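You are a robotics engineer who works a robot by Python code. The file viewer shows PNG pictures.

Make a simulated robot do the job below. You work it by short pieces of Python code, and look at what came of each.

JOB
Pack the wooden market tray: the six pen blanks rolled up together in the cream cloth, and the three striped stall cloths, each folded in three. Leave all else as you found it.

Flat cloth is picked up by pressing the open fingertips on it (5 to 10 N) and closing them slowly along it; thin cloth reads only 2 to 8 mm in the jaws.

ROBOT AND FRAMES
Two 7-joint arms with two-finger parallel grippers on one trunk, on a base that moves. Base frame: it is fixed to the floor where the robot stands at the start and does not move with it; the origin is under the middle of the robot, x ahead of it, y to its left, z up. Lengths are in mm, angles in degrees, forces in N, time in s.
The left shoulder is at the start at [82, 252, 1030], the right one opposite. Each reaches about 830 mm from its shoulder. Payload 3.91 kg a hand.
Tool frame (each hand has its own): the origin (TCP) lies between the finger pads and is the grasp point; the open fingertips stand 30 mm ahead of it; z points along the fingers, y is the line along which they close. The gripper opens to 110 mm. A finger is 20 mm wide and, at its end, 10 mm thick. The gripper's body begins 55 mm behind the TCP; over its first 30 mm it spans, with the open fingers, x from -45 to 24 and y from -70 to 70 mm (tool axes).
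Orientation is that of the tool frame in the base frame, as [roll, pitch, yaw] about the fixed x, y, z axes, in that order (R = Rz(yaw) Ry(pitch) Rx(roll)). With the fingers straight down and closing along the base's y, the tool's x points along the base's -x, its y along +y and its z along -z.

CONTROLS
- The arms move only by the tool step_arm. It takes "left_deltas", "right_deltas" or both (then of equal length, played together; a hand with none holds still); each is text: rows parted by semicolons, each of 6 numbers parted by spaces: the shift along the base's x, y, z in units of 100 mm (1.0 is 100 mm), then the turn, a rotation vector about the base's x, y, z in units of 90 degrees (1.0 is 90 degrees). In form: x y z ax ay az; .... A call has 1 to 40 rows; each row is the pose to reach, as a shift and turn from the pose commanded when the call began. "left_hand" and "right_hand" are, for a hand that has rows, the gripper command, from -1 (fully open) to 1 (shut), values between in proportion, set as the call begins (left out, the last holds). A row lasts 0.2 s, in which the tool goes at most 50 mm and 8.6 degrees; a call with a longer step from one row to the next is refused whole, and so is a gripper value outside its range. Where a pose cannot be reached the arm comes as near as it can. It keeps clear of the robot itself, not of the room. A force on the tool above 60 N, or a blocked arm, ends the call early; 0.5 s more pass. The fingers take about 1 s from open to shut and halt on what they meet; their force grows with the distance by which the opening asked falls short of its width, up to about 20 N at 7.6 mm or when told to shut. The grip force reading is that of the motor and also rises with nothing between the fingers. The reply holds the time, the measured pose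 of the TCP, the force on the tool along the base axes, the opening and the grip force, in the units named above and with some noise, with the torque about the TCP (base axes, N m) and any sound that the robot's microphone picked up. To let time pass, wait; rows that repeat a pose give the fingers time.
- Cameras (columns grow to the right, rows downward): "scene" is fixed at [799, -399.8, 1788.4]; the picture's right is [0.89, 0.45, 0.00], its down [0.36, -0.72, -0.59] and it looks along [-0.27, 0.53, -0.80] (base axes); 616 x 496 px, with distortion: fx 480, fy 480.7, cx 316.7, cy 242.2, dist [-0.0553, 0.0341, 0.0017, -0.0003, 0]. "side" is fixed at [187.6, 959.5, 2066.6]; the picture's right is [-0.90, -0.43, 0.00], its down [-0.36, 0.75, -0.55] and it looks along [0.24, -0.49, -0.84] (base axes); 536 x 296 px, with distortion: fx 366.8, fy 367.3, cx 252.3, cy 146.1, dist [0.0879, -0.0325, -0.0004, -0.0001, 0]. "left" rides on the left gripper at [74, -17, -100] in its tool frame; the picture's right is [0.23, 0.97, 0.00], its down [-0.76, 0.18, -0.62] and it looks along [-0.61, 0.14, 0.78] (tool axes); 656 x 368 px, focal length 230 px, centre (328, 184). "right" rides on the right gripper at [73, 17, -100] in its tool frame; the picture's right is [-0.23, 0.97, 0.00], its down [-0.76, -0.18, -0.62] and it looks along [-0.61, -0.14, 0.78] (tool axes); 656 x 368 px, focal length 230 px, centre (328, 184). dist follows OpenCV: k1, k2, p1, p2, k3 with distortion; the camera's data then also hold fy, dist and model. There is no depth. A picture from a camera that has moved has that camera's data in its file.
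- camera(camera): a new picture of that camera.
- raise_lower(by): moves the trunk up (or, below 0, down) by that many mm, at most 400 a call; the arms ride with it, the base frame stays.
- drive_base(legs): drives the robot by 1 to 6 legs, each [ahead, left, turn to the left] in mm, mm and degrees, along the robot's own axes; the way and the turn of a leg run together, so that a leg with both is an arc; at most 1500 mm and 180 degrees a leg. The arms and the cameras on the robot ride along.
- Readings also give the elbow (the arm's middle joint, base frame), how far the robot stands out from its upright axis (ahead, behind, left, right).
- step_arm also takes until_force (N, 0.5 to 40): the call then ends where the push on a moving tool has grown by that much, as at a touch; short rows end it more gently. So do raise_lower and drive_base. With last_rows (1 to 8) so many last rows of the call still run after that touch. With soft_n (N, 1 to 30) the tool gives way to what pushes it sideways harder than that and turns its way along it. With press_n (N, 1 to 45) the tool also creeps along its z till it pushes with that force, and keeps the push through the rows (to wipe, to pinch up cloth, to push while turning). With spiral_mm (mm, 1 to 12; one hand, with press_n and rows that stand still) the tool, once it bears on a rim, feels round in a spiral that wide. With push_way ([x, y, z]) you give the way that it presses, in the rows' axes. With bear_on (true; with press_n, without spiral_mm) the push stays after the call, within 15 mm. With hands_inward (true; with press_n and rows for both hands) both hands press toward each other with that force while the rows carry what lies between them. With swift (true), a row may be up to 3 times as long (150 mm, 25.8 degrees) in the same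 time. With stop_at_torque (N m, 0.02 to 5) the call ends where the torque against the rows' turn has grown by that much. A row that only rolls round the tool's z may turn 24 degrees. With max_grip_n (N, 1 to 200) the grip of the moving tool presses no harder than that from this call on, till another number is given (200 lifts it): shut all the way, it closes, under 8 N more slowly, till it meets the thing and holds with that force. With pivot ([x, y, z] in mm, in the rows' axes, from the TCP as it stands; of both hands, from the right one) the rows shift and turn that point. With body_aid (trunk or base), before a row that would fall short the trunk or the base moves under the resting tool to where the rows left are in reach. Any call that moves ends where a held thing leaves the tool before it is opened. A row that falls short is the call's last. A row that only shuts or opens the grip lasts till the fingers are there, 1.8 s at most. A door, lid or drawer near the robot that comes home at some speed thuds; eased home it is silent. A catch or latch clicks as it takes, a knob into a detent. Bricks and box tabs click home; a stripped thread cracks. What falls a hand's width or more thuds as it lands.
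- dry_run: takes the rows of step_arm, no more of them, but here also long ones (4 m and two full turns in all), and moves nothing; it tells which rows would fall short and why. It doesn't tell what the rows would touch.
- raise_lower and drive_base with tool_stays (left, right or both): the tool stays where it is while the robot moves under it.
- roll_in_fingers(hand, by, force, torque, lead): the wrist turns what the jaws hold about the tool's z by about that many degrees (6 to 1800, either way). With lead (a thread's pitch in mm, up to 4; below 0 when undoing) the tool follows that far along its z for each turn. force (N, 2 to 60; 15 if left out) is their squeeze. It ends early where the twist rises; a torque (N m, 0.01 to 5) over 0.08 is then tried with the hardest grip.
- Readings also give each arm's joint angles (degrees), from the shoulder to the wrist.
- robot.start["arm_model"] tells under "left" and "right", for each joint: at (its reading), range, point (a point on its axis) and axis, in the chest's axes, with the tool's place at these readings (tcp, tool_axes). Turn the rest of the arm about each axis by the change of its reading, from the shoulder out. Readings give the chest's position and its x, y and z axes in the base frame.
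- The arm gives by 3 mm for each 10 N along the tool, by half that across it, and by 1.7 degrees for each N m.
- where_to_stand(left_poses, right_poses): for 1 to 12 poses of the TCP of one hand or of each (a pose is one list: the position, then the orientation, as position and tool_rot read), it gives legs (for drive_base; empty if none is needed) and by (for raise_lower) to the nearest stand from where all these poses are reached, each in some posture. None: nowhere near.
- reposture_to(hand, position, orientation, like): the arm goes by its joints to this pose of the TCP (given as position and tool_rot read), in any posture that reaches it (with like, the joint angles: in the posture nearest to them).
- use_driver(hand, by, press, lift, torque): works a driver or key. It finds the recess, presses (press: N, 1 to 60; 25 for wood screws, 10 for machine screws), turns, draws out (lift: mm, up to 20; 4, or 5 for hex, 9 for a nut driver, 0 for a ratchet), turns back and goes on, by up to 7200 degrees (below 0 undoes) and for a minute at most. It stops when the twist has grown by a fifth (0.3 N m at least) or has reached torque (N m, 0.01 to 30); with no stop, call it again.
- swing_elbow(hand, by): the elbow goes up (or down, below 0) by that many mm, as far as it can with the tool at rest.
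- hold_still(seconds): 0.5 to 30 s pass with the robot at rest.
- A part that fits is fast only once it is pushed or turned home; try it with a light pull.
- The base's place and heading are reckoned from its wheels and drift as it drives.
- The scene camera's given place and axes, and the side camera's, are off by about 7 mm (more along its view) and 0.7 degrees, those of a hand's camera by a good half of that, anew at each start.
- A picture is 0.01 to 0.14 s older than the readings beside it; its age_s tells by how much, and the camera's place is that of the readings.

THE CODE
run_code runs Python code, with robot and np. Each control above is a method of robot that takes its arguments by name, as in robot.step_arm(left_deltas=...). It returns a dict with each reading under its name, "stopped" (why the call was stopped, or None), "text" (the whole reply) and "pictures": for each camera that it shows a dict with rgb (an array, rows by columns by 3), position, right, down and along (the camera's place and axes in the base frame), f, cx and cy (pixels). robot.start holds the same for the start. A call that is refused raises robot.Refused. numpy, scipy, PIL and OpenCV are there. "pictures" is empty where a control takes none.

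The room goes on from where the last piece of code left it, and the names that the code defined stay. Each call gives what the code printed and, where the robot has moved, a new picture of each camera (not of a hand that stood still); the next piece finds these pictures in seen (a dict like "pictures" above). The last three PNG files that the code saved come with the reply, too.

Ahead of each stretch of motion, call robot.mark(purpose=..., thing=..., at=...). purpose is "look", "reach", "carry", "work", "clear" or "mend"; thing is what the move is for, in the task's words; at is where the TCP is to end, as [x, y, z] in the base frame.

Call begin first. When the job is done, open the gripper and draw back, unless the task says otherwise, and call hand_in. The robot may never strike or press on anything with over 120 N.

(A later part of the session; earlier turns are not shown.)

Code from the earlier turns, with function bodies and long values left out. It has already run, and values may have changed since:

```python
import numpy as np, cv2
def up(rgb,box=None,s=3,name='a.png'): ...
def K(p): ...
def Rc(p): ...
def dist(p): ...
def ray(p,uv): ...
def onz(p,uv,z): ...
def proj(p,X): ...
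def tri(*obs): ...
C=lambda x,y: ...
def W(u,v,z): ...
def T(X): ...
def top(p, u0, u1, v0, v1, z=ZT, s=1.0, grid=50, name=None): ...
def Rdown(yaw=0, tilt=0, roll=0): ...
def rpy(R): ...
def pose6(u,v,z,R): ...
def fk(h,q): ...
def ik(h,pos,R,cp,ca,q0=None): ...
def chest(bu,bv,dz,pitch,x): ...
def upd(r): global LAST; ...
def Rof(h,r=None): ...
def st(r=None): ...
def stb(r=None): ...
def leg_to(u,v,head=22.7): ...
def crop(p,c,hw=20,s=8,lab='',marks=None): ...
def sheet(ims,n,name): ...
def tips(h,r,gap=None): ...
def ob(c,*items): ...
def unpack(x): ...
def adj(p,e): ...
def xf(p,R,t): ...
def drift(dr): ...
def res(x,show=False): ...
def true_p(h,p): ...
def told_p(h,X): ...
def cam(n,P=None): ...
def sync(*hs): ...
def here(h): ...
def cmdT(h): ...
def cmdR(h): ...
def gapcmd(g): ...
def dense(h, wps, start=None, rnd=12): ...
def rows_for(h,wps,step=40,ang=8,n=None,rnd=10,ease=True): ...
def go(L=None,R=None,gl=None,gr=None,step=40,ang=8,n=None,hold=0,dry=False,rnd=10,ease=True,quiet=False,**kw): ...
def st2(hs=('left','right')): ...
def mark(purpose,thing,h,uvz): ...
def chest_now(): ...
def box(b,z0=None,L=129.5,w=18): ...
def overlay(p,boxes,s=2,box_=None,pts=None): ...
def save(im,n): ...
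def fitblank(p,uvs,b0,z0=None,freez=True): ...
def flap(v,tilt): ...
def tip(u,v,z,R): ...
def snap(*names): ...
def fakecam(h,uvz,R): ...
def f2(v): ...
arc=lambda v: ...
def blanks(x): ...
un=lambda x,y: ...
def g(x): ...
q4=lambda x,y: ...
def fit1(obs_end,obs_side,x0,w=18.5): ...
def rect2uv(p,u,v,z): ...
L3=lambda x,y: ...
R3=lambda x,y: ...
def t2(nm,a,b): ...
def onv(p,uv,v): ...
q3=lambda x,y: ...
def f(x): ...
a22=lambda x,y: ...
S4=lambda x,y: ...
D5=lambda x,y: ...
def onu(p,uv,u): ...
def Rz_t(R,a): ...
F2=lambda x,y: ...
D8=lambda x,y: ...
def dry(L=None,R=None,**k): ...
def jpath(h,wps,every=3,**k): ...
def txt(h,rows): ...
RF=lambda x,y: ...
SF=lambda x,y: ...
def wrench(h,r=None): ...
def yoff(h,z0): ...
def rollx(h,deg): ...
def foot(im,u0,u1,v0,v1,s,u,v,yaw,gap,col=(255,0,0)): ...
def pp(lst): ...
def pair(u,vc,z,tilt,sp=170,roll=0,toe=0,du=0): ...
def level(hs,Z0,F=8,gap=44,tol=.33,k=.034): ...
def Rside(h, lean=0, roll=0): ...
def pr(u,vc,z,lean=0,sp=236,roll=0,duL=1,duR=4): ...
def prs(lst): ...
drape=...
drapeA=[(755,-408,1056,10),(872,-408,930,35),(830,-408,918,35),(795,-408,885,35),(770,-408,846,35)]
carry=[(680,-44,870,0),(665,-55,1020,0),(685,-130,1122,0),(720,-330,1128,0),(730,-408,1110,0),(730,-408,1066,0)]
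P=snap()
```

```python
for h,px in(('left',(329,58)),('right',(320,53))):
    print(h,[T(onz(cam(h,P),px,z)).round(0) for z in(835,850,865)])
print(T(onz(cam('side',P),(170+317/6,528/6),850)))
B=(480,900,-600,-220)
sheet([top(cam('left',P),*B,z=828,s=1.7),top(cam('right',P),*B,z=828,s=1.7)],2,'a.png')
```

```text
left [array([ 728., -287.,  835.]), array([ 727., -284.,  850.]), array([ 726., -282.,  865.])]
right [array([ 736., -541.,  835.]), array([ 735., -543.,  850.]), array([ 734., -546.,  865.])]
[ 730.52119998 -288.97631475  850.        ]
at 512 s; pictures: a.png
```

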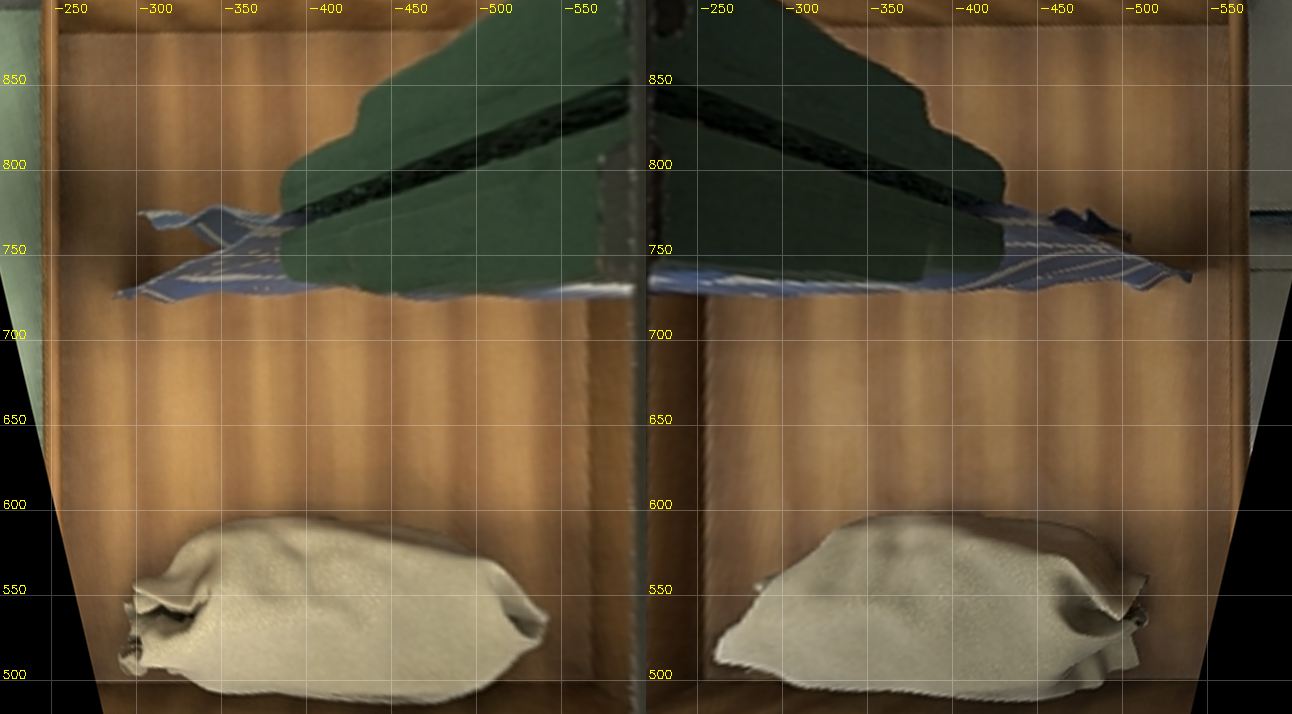

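```python
d1=[(729,-405,1048,0),(697,-405,1022,-2),(606,-405,932,-8)]
mark('work','blue striped stall cloth','left',(611,-287,962))
r=go(**prs(d1),step=22,rnd=6)
P=snap()
sheet([cv2.resize(P[h]['rgb'][0:230,130:530],None,fx=2.3,fy=2.3,interpolation=cv2.INTER_CUBIC) for h in('left','right')],2,'a.png')
up(P['scene']['rgb'],(270,300,510,496),4,'b.png')
```

```text
t 514.9 stopped None ["left joints allow a turn about the tool's z of: [170.0, -170.0]", "right joints allow a turn about the tool's z of: [200.0, -130.0]"]
  left [ 611.6 -286.7  958.9] F [ 0.6 -0.1  0.1] gap 2.1 gf 20.0 q [ 99  -1 -97  93  92 -83   3]
  right [ 615.6 -523.4  958.4] F [-0.1  0.2  0. ] gap 2.1 gf 18.8 q [ 112   69 -114  124   88  -79  -36]
at 515 s; pictures: scene, right, left, side, a.png, b.png
```

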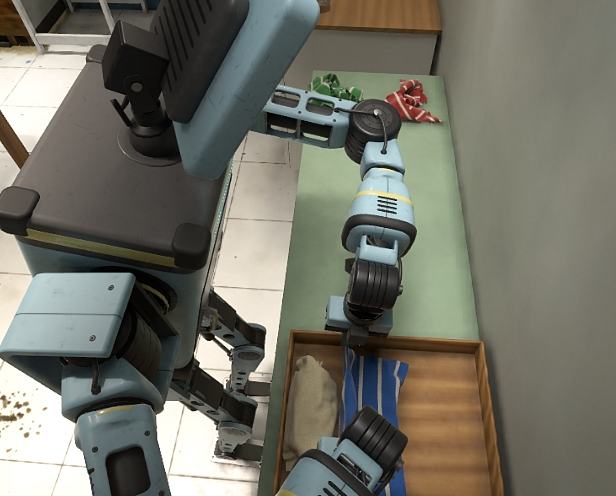

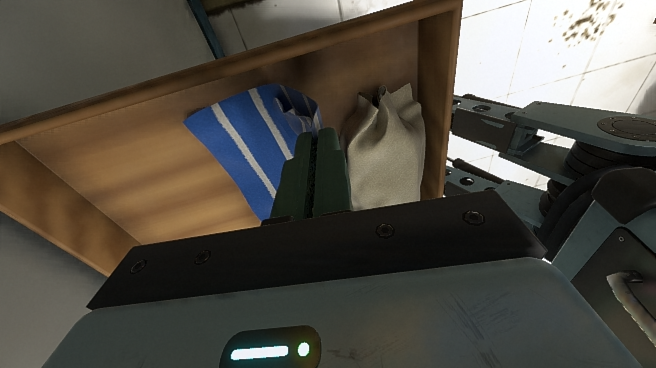

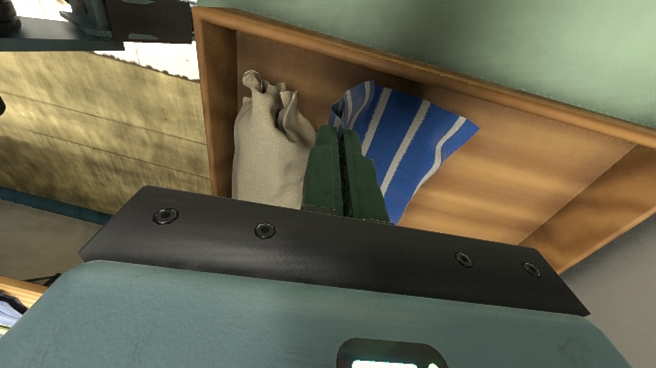

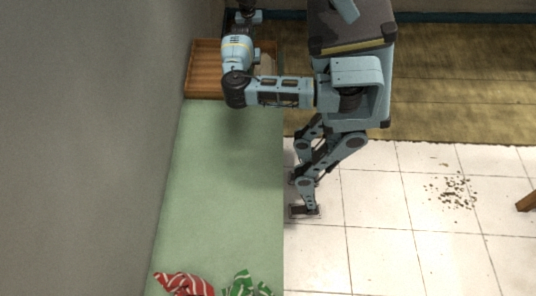

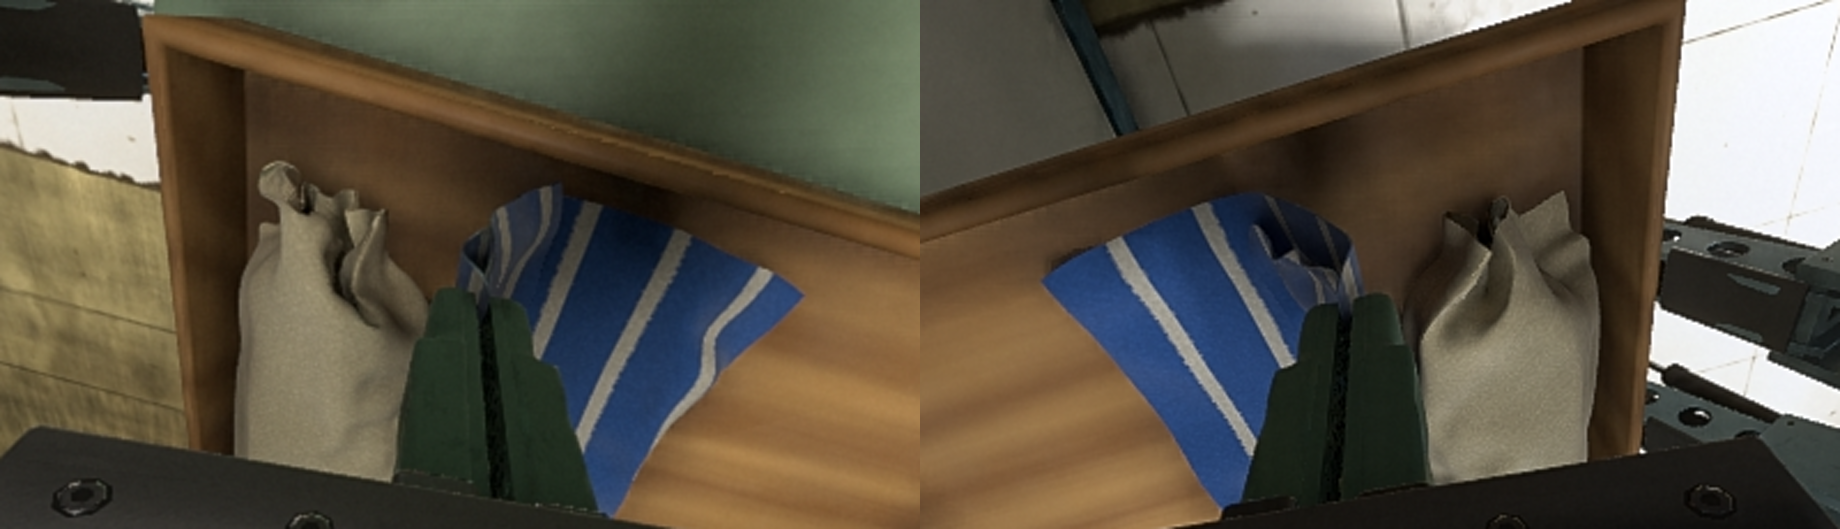

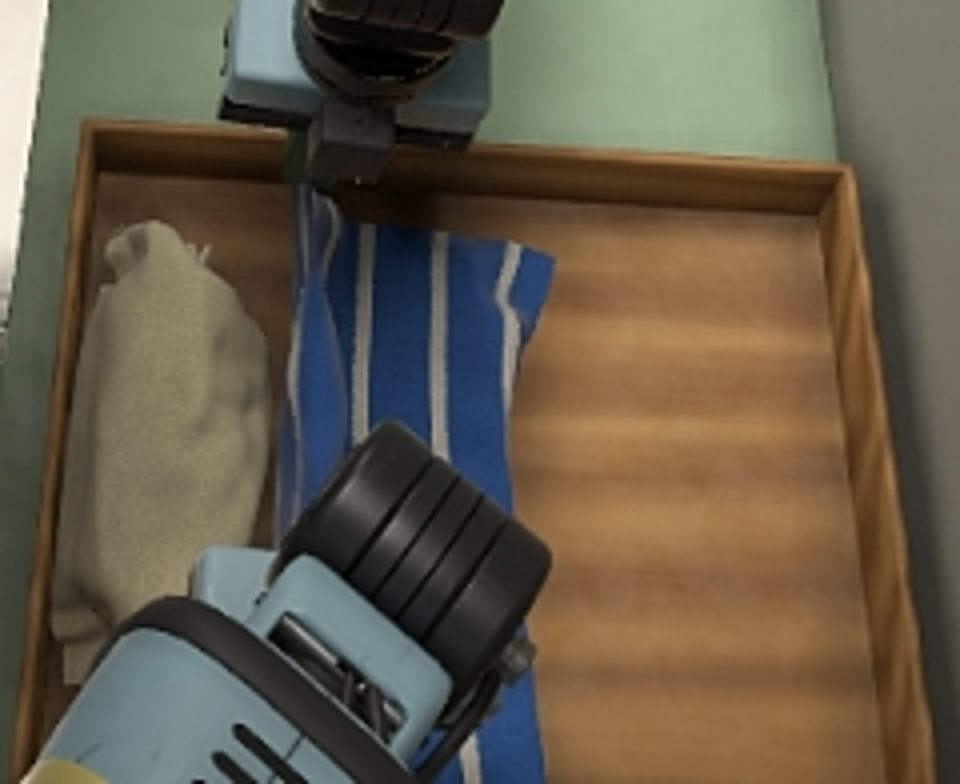

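```python
B=(570,790,-570,-240)
sheet([top(cam(n,P),*B,z=830,s=2.6,grid=25) for n in('left','right','scene','side')],2,'a.png')
```

```text
at 515 s; pictures: a.png
```

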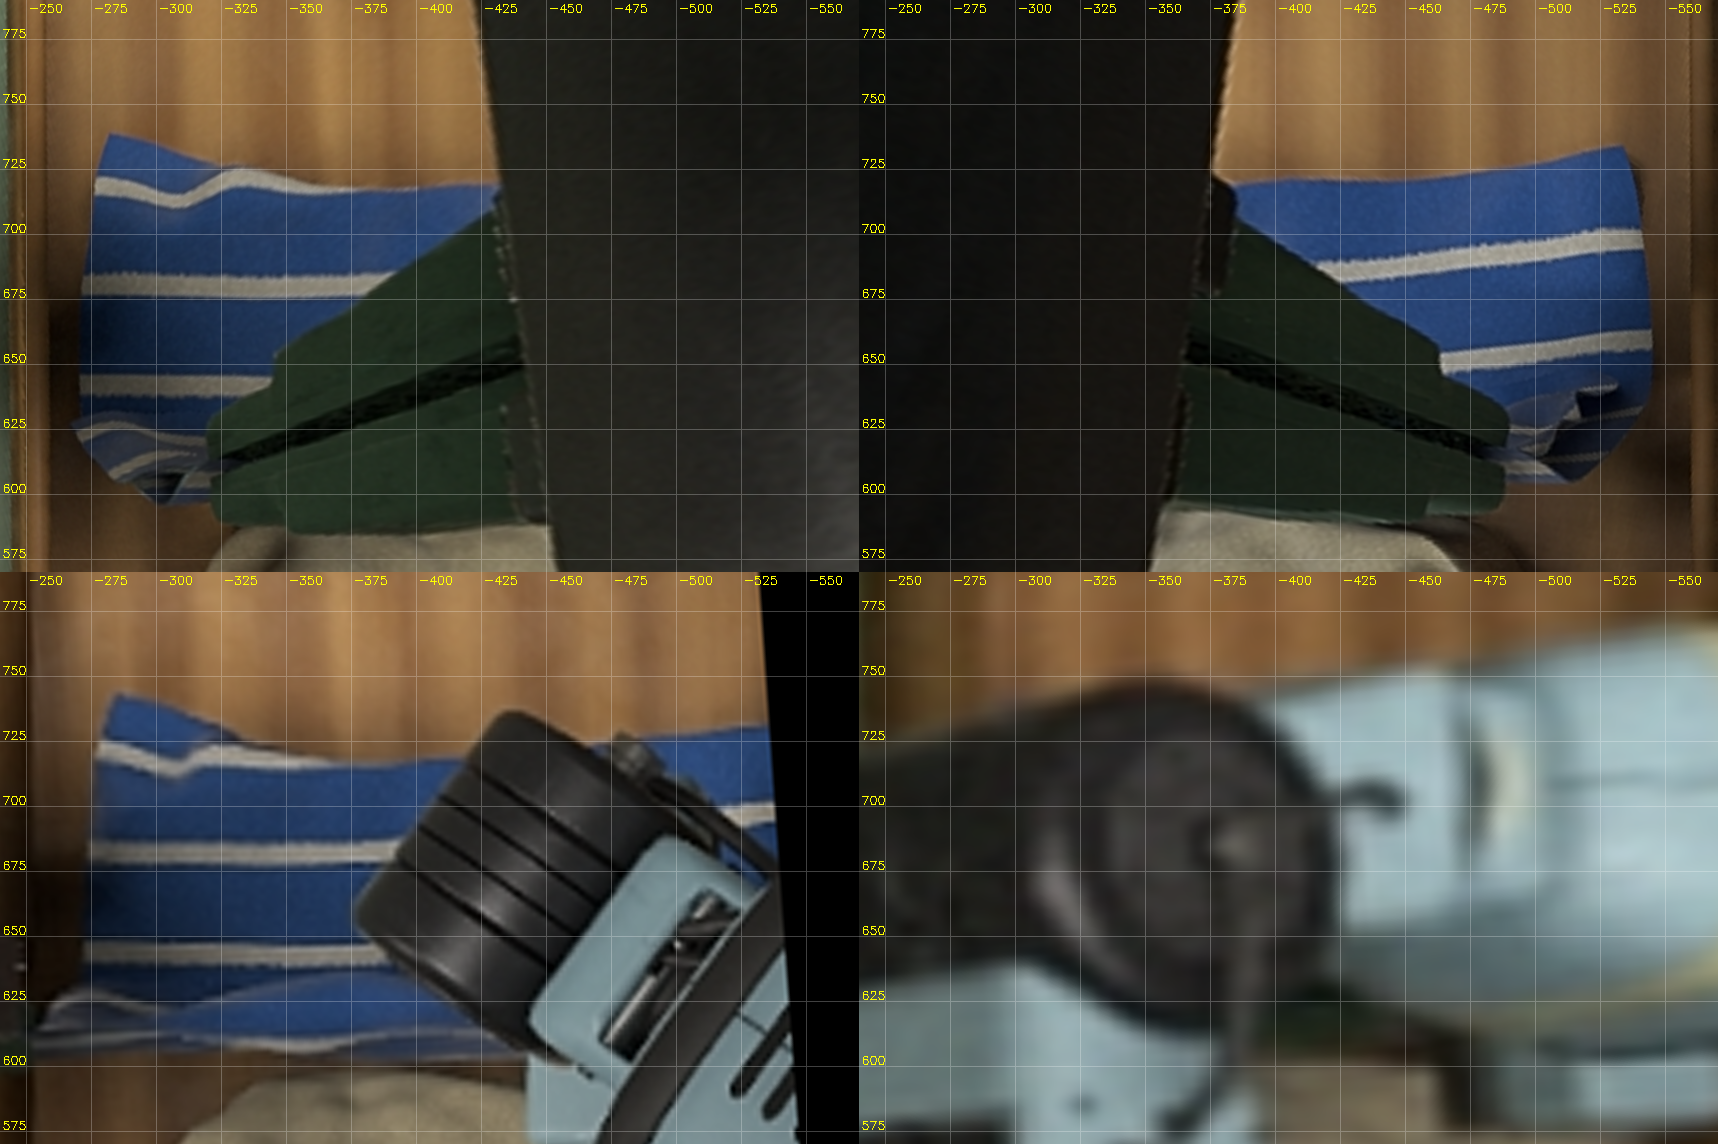

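```python
d=[(700,-406,1035,-2),(755,-406,1078,0),(778,-406,1074,0)]
mark('mend','blue striped stall cloth','left',(779,-288,1104))
r=go(**prs(d),step=32,hold=1)
P=snap()
sheet([cv2.resize(P[h]['rgb'][0:170,230:430],None,fx=4,fy=4,interpolation=cv2.INTER_CUBIC) for h in('left','right')],2,'a.png')
up(P['scene']['rgb'],(330,280,530,496),4,'b.png')
```

```text
t 517.3 stopped None ["left joints allow a turn about the tool's z of: [140.0, -200.0]", "right joints allow a turn about the tool's z of: [220.0, -120.0]"]
  left [ 779.4 -287.9 1100.7] F [ 0.2 -0.2  0.1] gap 2.1 gf 20.0 q [112  -8 -88  56  95 -94 -26]
  right [ 783.3 -524.3 1100.8] F [-0.2  0.6  0.1] gap 2.1 gf 18.7 q [ 122   52 -105   92  100  -89  -51]
at 519 s; pictures: scene, right, left, side, a.png, b.png
```

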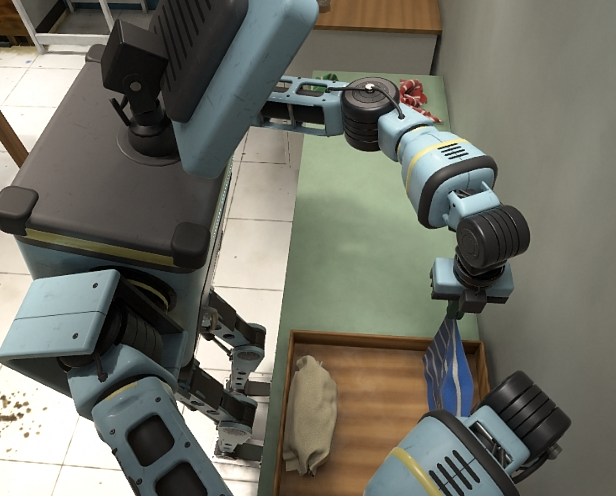

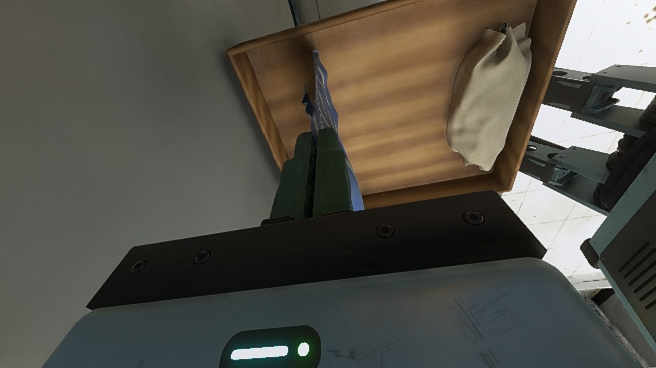

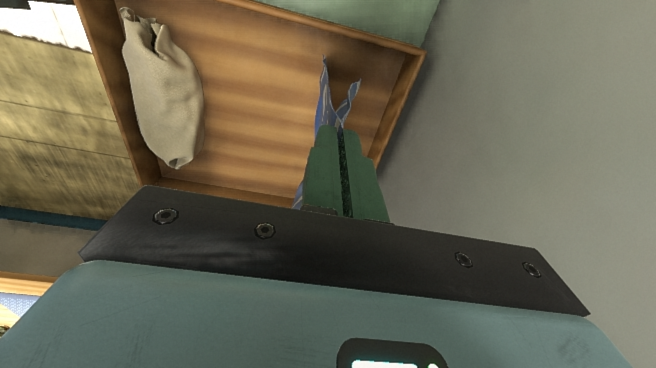

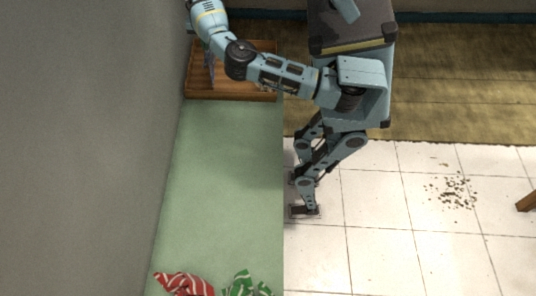

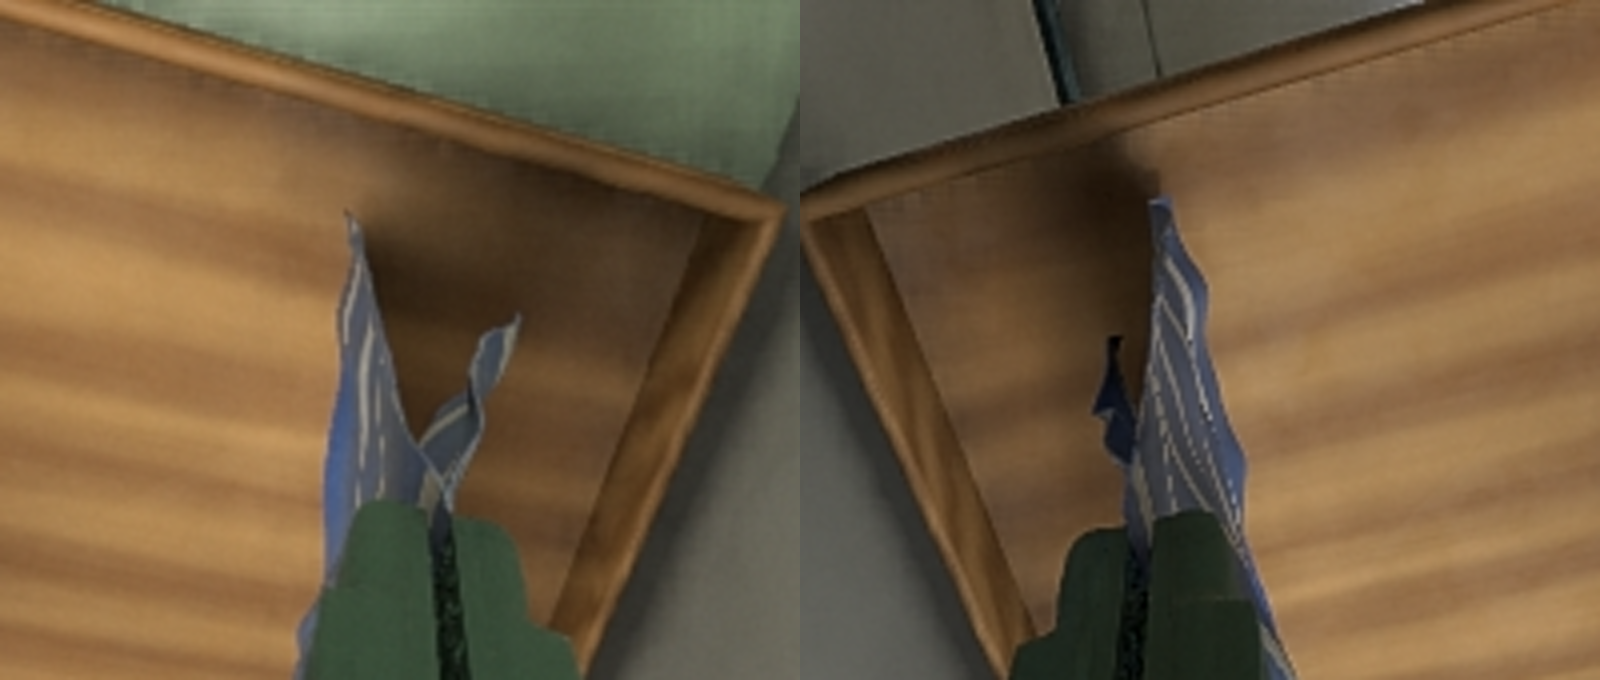

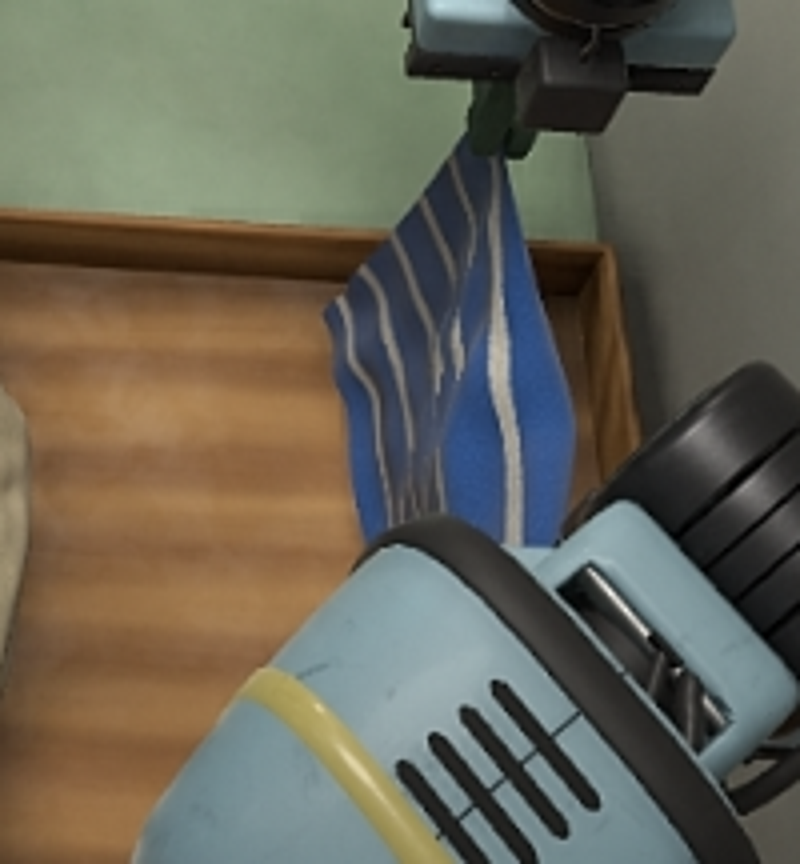

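```python
P=snap()
sheet([cv2.resize(P[h]['rgb'][0:170,230:430],None,fx=4,fy=4,interpolation=cv2.INTER_CUBIC) for h in('left','right')],2,'a.png')
up(P['scene']['rgb'],(380,300,500,440),6,'b.png')
up(P['side']['rgb'],(180,40,250,110),10,'c.png')
```

```text
at 520 s; pictures: a.png, b.png, c.png
```

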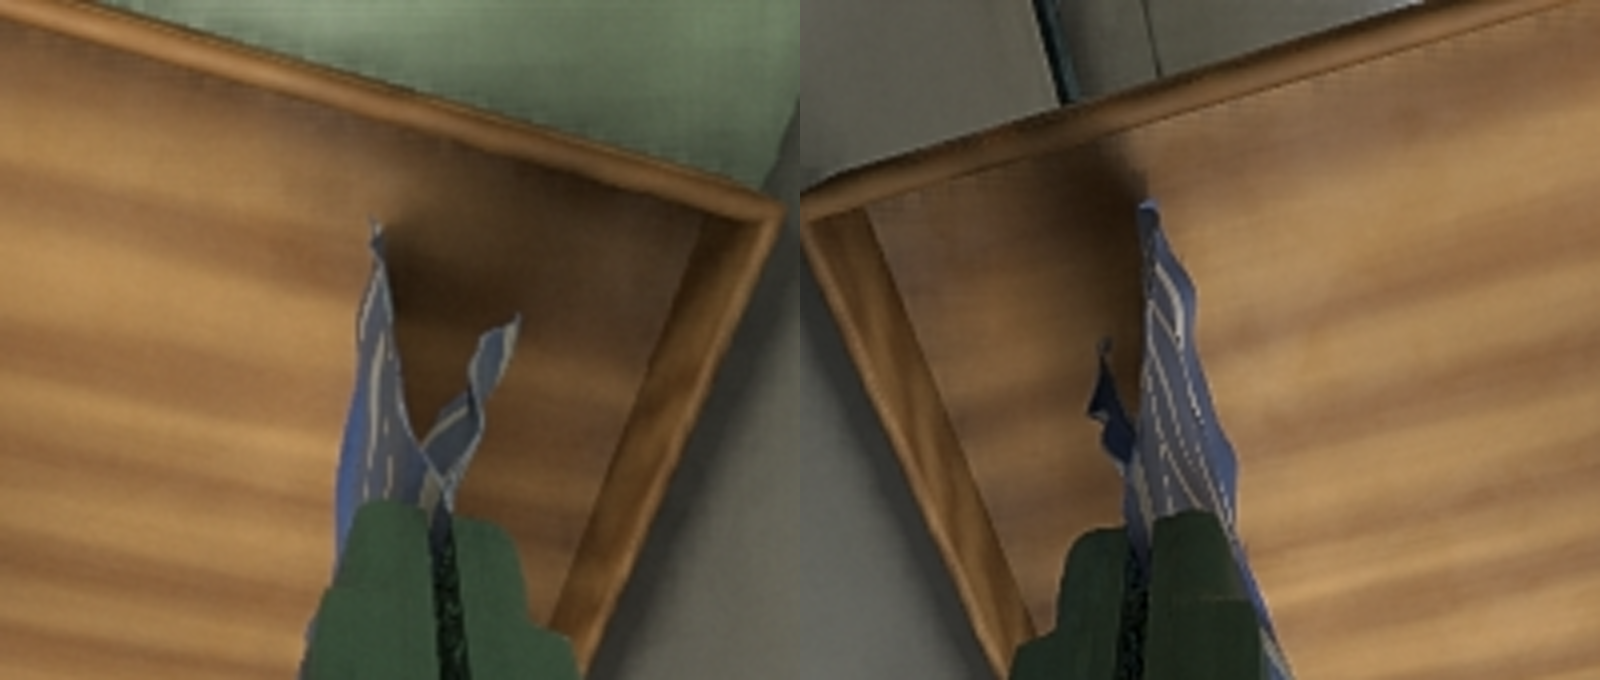

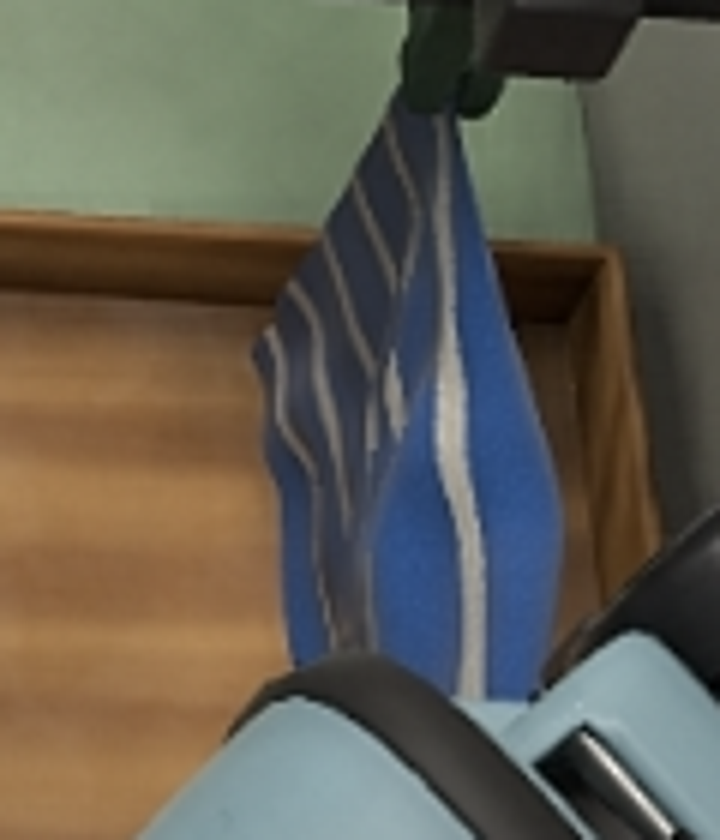

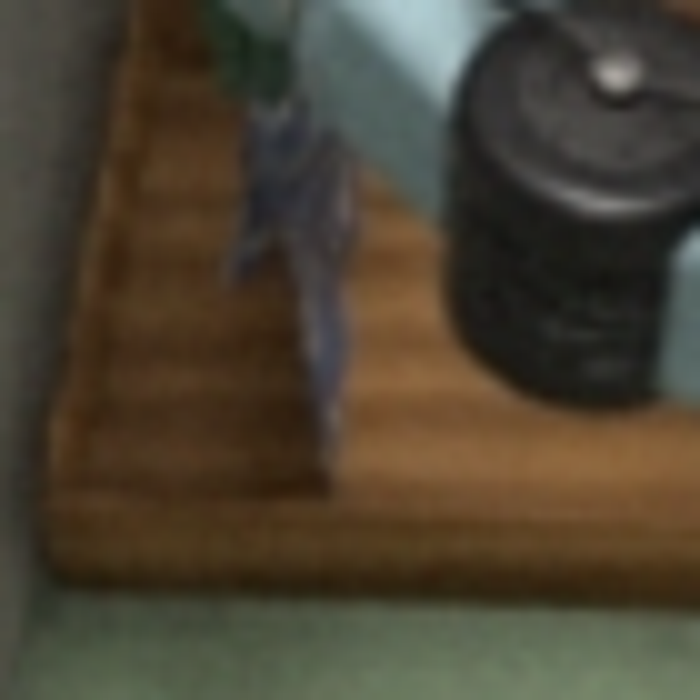

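```python
print(tri((cam('scene',P),(422,358.5)),(cam('side',P),(213,88.5)),(cam('left',P),(323.5,54.5))))
print(tri((cam('scene',P),(422,358.5)),(cam('left',P),(323.5,54.5))))
```

```text
(array([817.52156537,  38.9665776 , 854.34523386]), [np.float64(1.4043895654796519), np.float64(3.406445875629612), np.float64(2.0749912104942076)])
(array([816.03463564,  38.25212334, 853.60032739]), [np.float64(0.4276259806864045), np.float64(0.4276259806865987)])
at 520 s; pictures: none, as the robot has not moved
```

```python
d1=[(770,-405,1047,0),(732,-405,1041,0),(684,-405,1026,-2),(655,-405,996,-4),(606,-405,933,-8)]
mark('work','blue striped stall cloth','left',(611,-287,962))
r=go(**prs(d1),step=19,rnd=5)
P=snap()
B=(570,790,-570,-240)
sheet([top(cam(n,P),*B,z=830,s=2.2,grid=25) for n in('left','right','scene')],2,'a.png')
sheet([cv2.resize(P[h]['rgb'][40:190,230:430],None,fx=4,fy=4,interpolation=cv2.INTER_CUBIC) for h in('left','right')],2,'b.png')
```

```text
t 523.0 stopped None ["left joints allow a turn about the tool's z of: [170.0, -170.0]", "right joints allow a turn about the tool's z of: [200.0, -130.0]"]
  left [ 611.6 -286.6  959.1] F [ 0.8 -0.2  0.2] gap 2.1 gf 20.6 q [ 99  -1 -97  92  92 -82   3]
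  right [ 615.2 -523.2  959.2] F [ 0.   0.3 -0.1] gap 2.1 gf 18.6 q [ 113   68 -115  124   89  -78  -36]
at 523 s; pictures: scene, right, left, side, a.png, b.png
```

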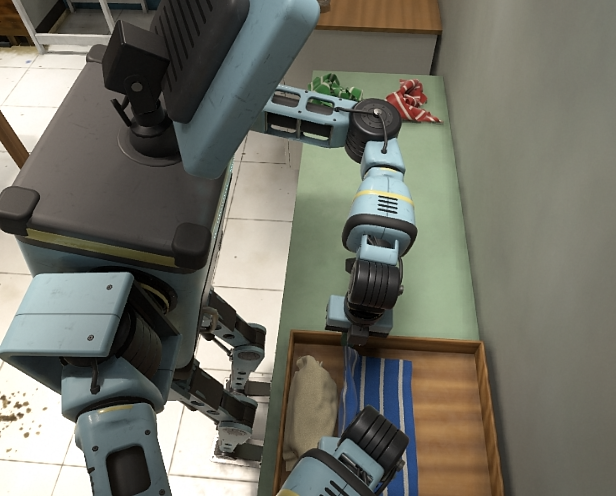

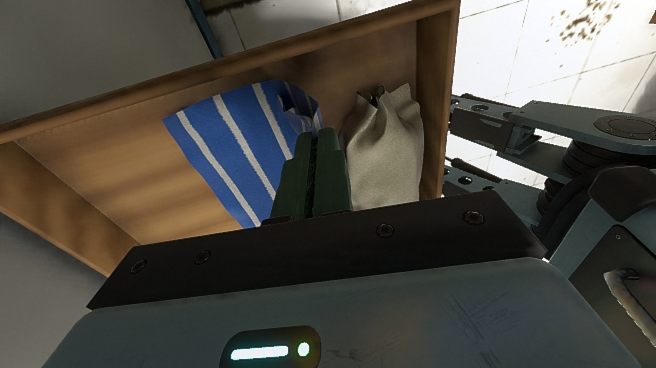

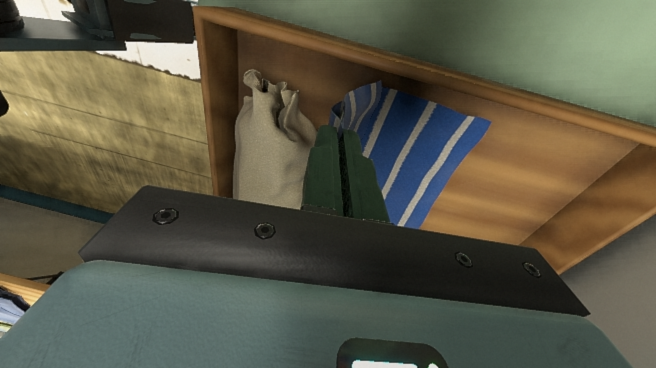

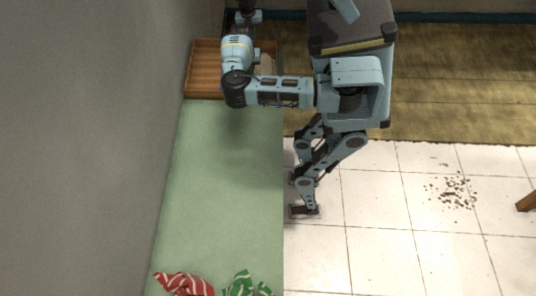

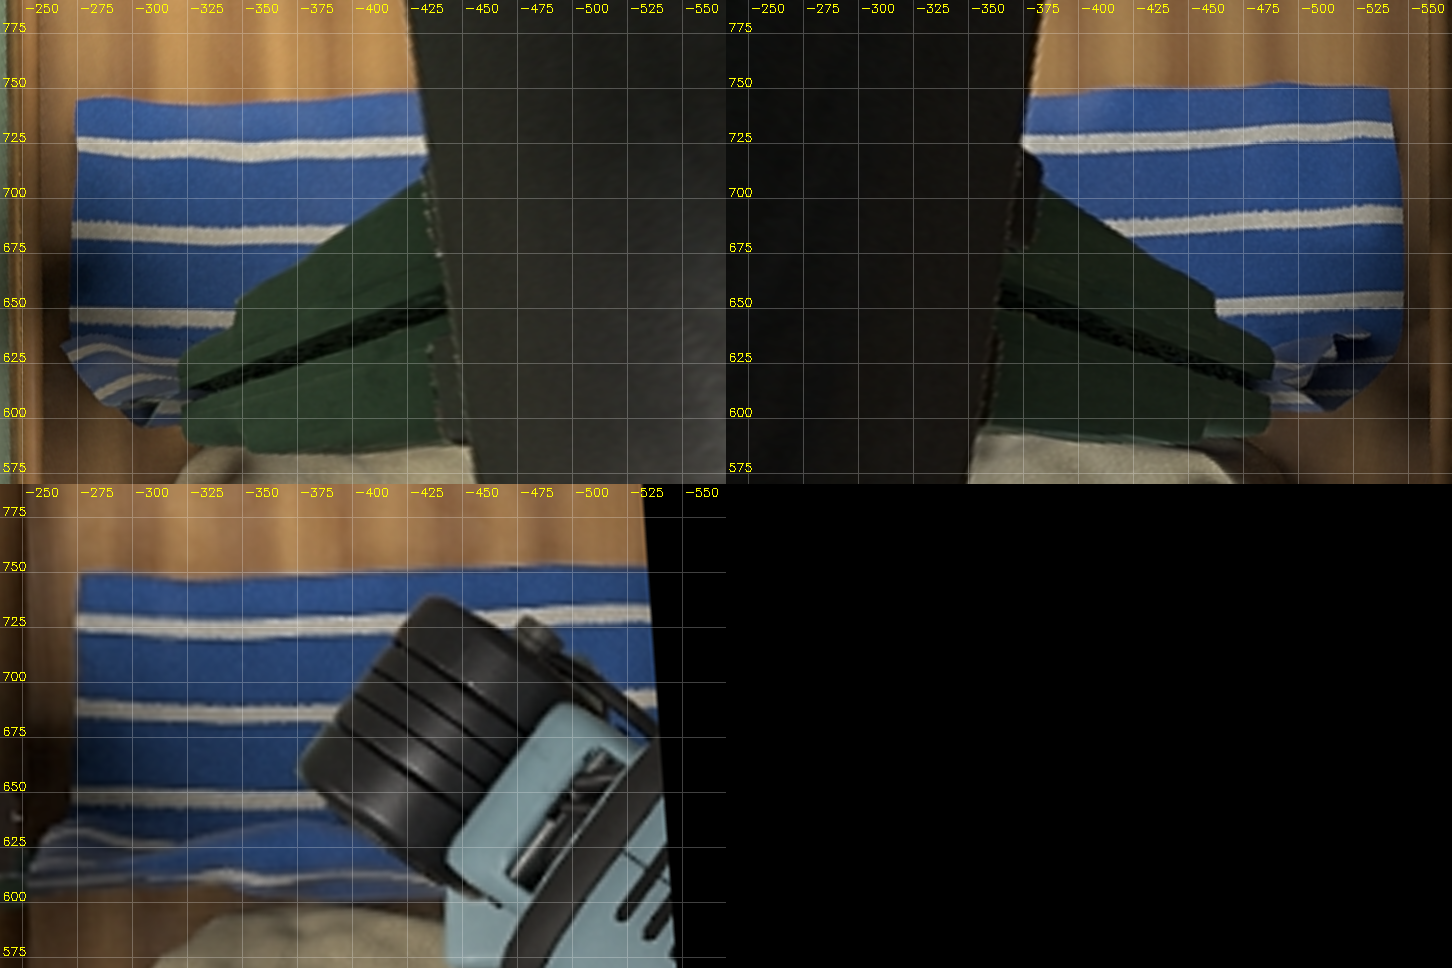

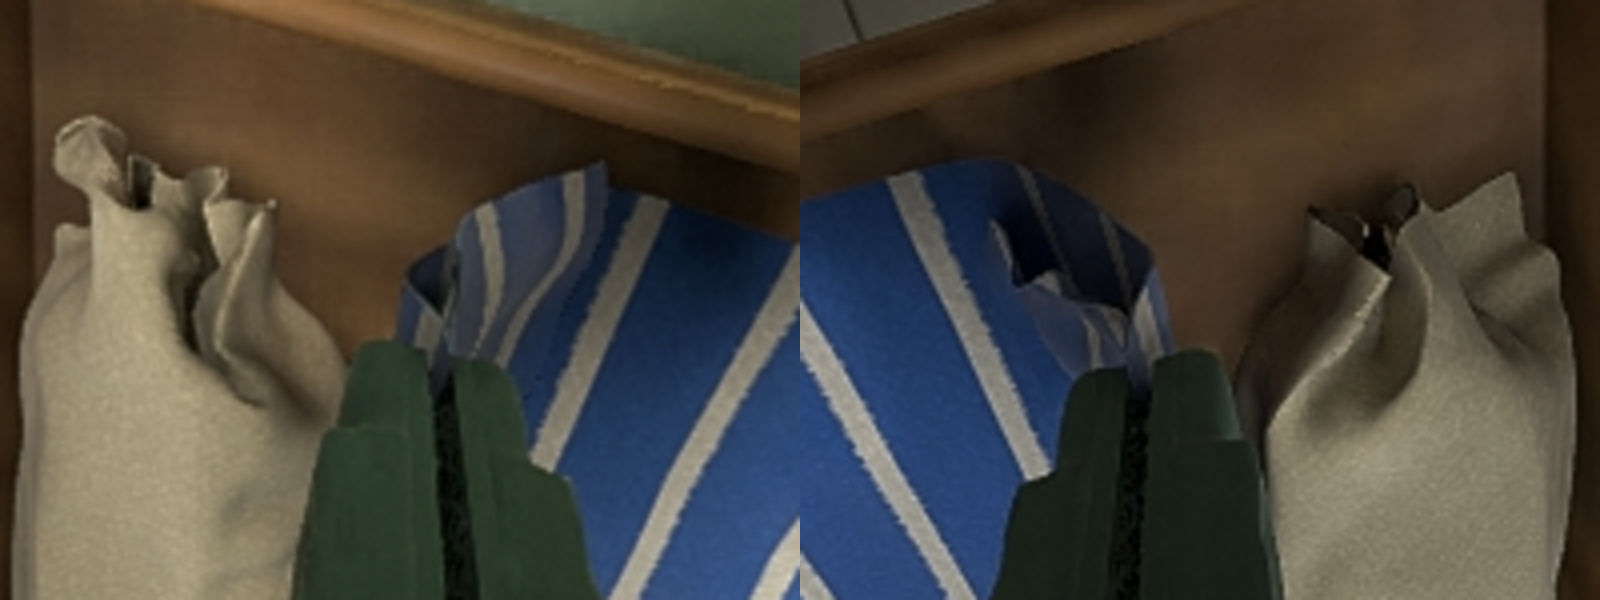

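```python
d2=[(612,-405,920,-10),(660,-405,915,-15),(690,-405,903,-19),(715,-405,879,-22),(729,-405,850,-22)]
d=dry(**prs(d2));print(d)
if not d.startswith('every'):
    d2=[(612,-405,920,-10),(660,-405,915,-14),(690,-405,903,-16,236,2),(715,-405,879,-17,236,3),(729,-405,850,-17,236,4)]
    d=dry(**prs(d2));print(d)
if d.startswith('every'):
    mark('work','blue striped stall cloth','left',(741,-287,877))
    r=go(**prs(d2),step=18,rnd=5)
    P=snap()
    B=(570,790,-570,-240)
    sheet([top(cam(n,P),*B,z=838,s=2.2,grid=25) for n in('left','right','scene')],2,'a.png')
    sheet([cv2.resize(P[h]['rgb'][20:220,130:530],None,fx=2.3,fy=2.3,interpolation=cv2.INTER_CUBIC) for h in('left','right')],2,'b.png')
```

```text
left hand would fall short: row 6 (row 6: the arm would meet the robot's body; short by 12.0 mm and 0.0 degrees; the last pose is in reach with the trunk moved by -100.0 mm; with body_aid the robot looks for a place from which the rows are in reach)
every row is in reach
t 525.9 stopped None ["left joints allow a turn about the tool's z of: [130.0, -210.0]", "right joints allow a turn about the tool's z of: [240.0, -110.0]"]
  left [ 738.9 -284.8  875.1] F [ 0.3 -0.1  0.3] gap 2.1 gf 20.3 q [ 88 -11 -94  44  96 -84 -36]
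  right [ 742.7 -525.2  875.6] F [-0.2  0.4 -0.2] gap 2.1 gf 18.5 q [  99   46 -112   79  104  -76  -60]
at 526 s; pictures: scene, right, left, side, a.png, b.png
```

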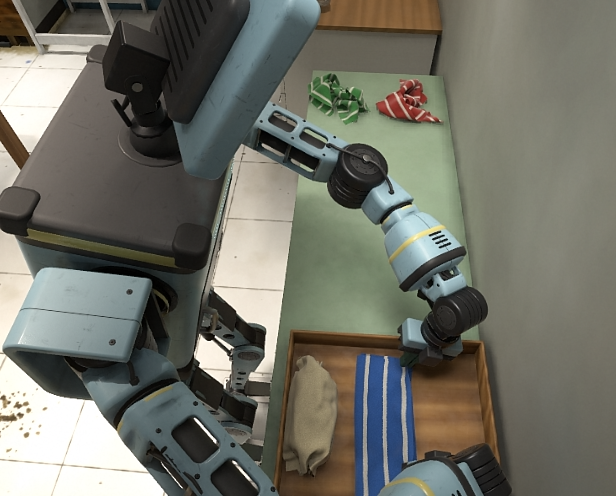

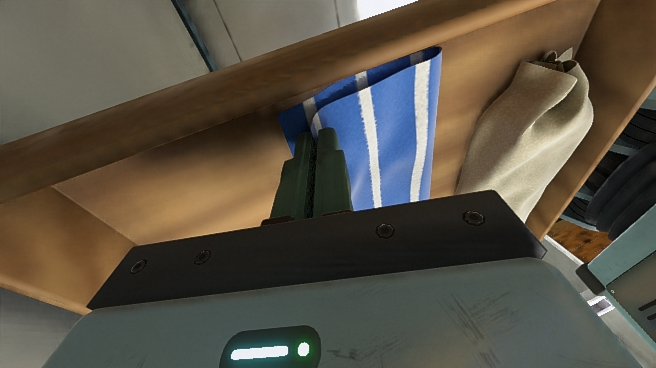

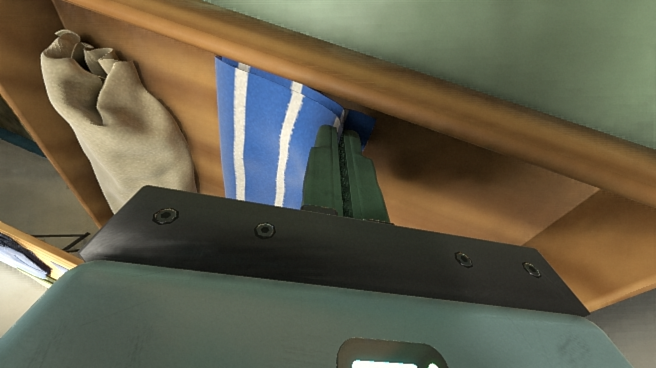

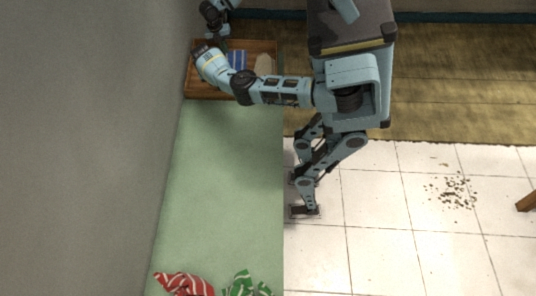

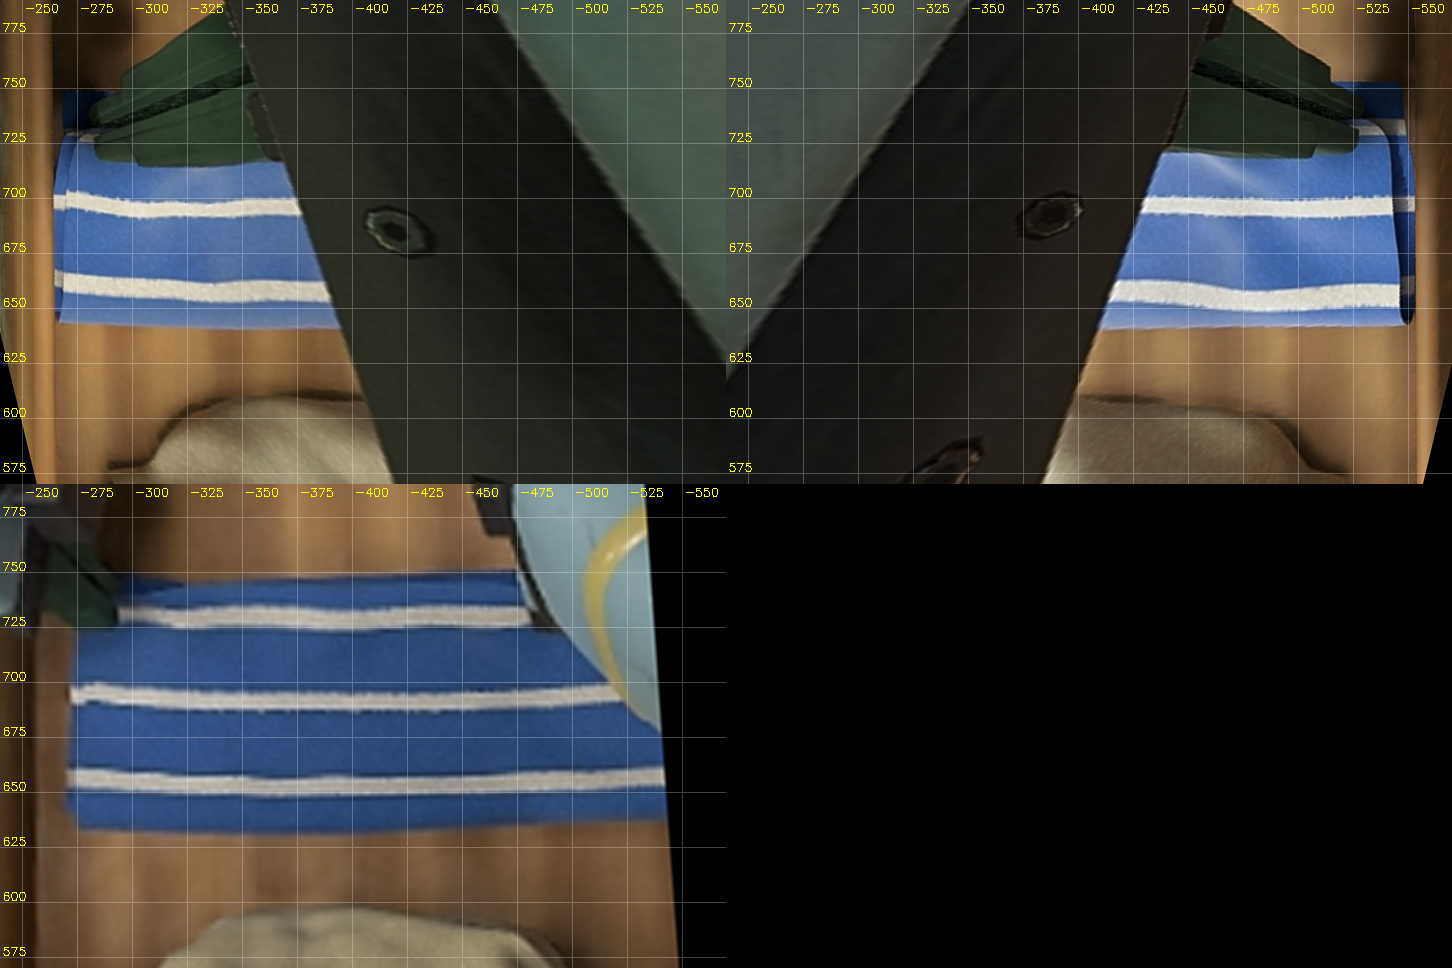

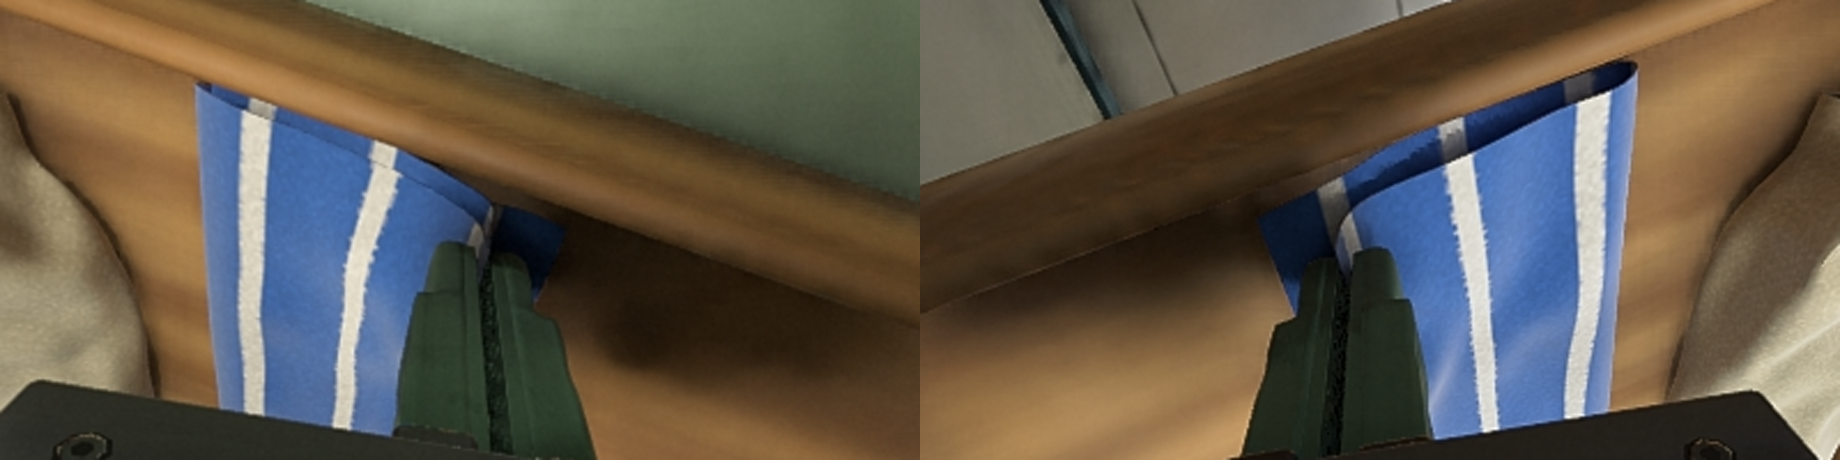

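```python
mark('clear','blue striped stall cloth','left',(745,-280,945))
go(**prs([(730,-405,848,-17,236,4)]),n=2,gl=30,gr=30,quiet=True)
dd=[(738,-405,880,-15,238,4),(735,-405,925,-8,240,3)]
print(dry(**prs(dd)))
r=go(**prs(dd),step=30)
P=snap()
B=(570,790,-570,-240)
sheet([top(cam(n,P),*B,z=838,s=2.2,grid=25) for n in('left','right','scene')],2,'a.png')
B=(440,900,420,780)
sheet([top(cam(n,P),*B,z=828,s=2,grid=50) for n in('scene','side')],2,'b.png')
```

```text
every row is in reach
t 527.8 stopped None ["left joints allow a turn about the tool's z of: [140.0, -190.0]", "right joints allow a turn about the tool's z of: [230.0, -120.0]"]
  left [ 740.7 -283.1  951.4] F [ 0.4 -0.6  0.2] gap 30.0 gf 0.1 q [ 97  -4 -94  63  94 -83 -23]
  right [ 744.1 -526.3  952. ] F [ 0.1  0.2 -0.2] gap 30.0 gf 0.0 q [ 108   53 -111   93   98  -76  -52]
at 528 s; pictures: scene, right, left, side, a.png, b.png
```

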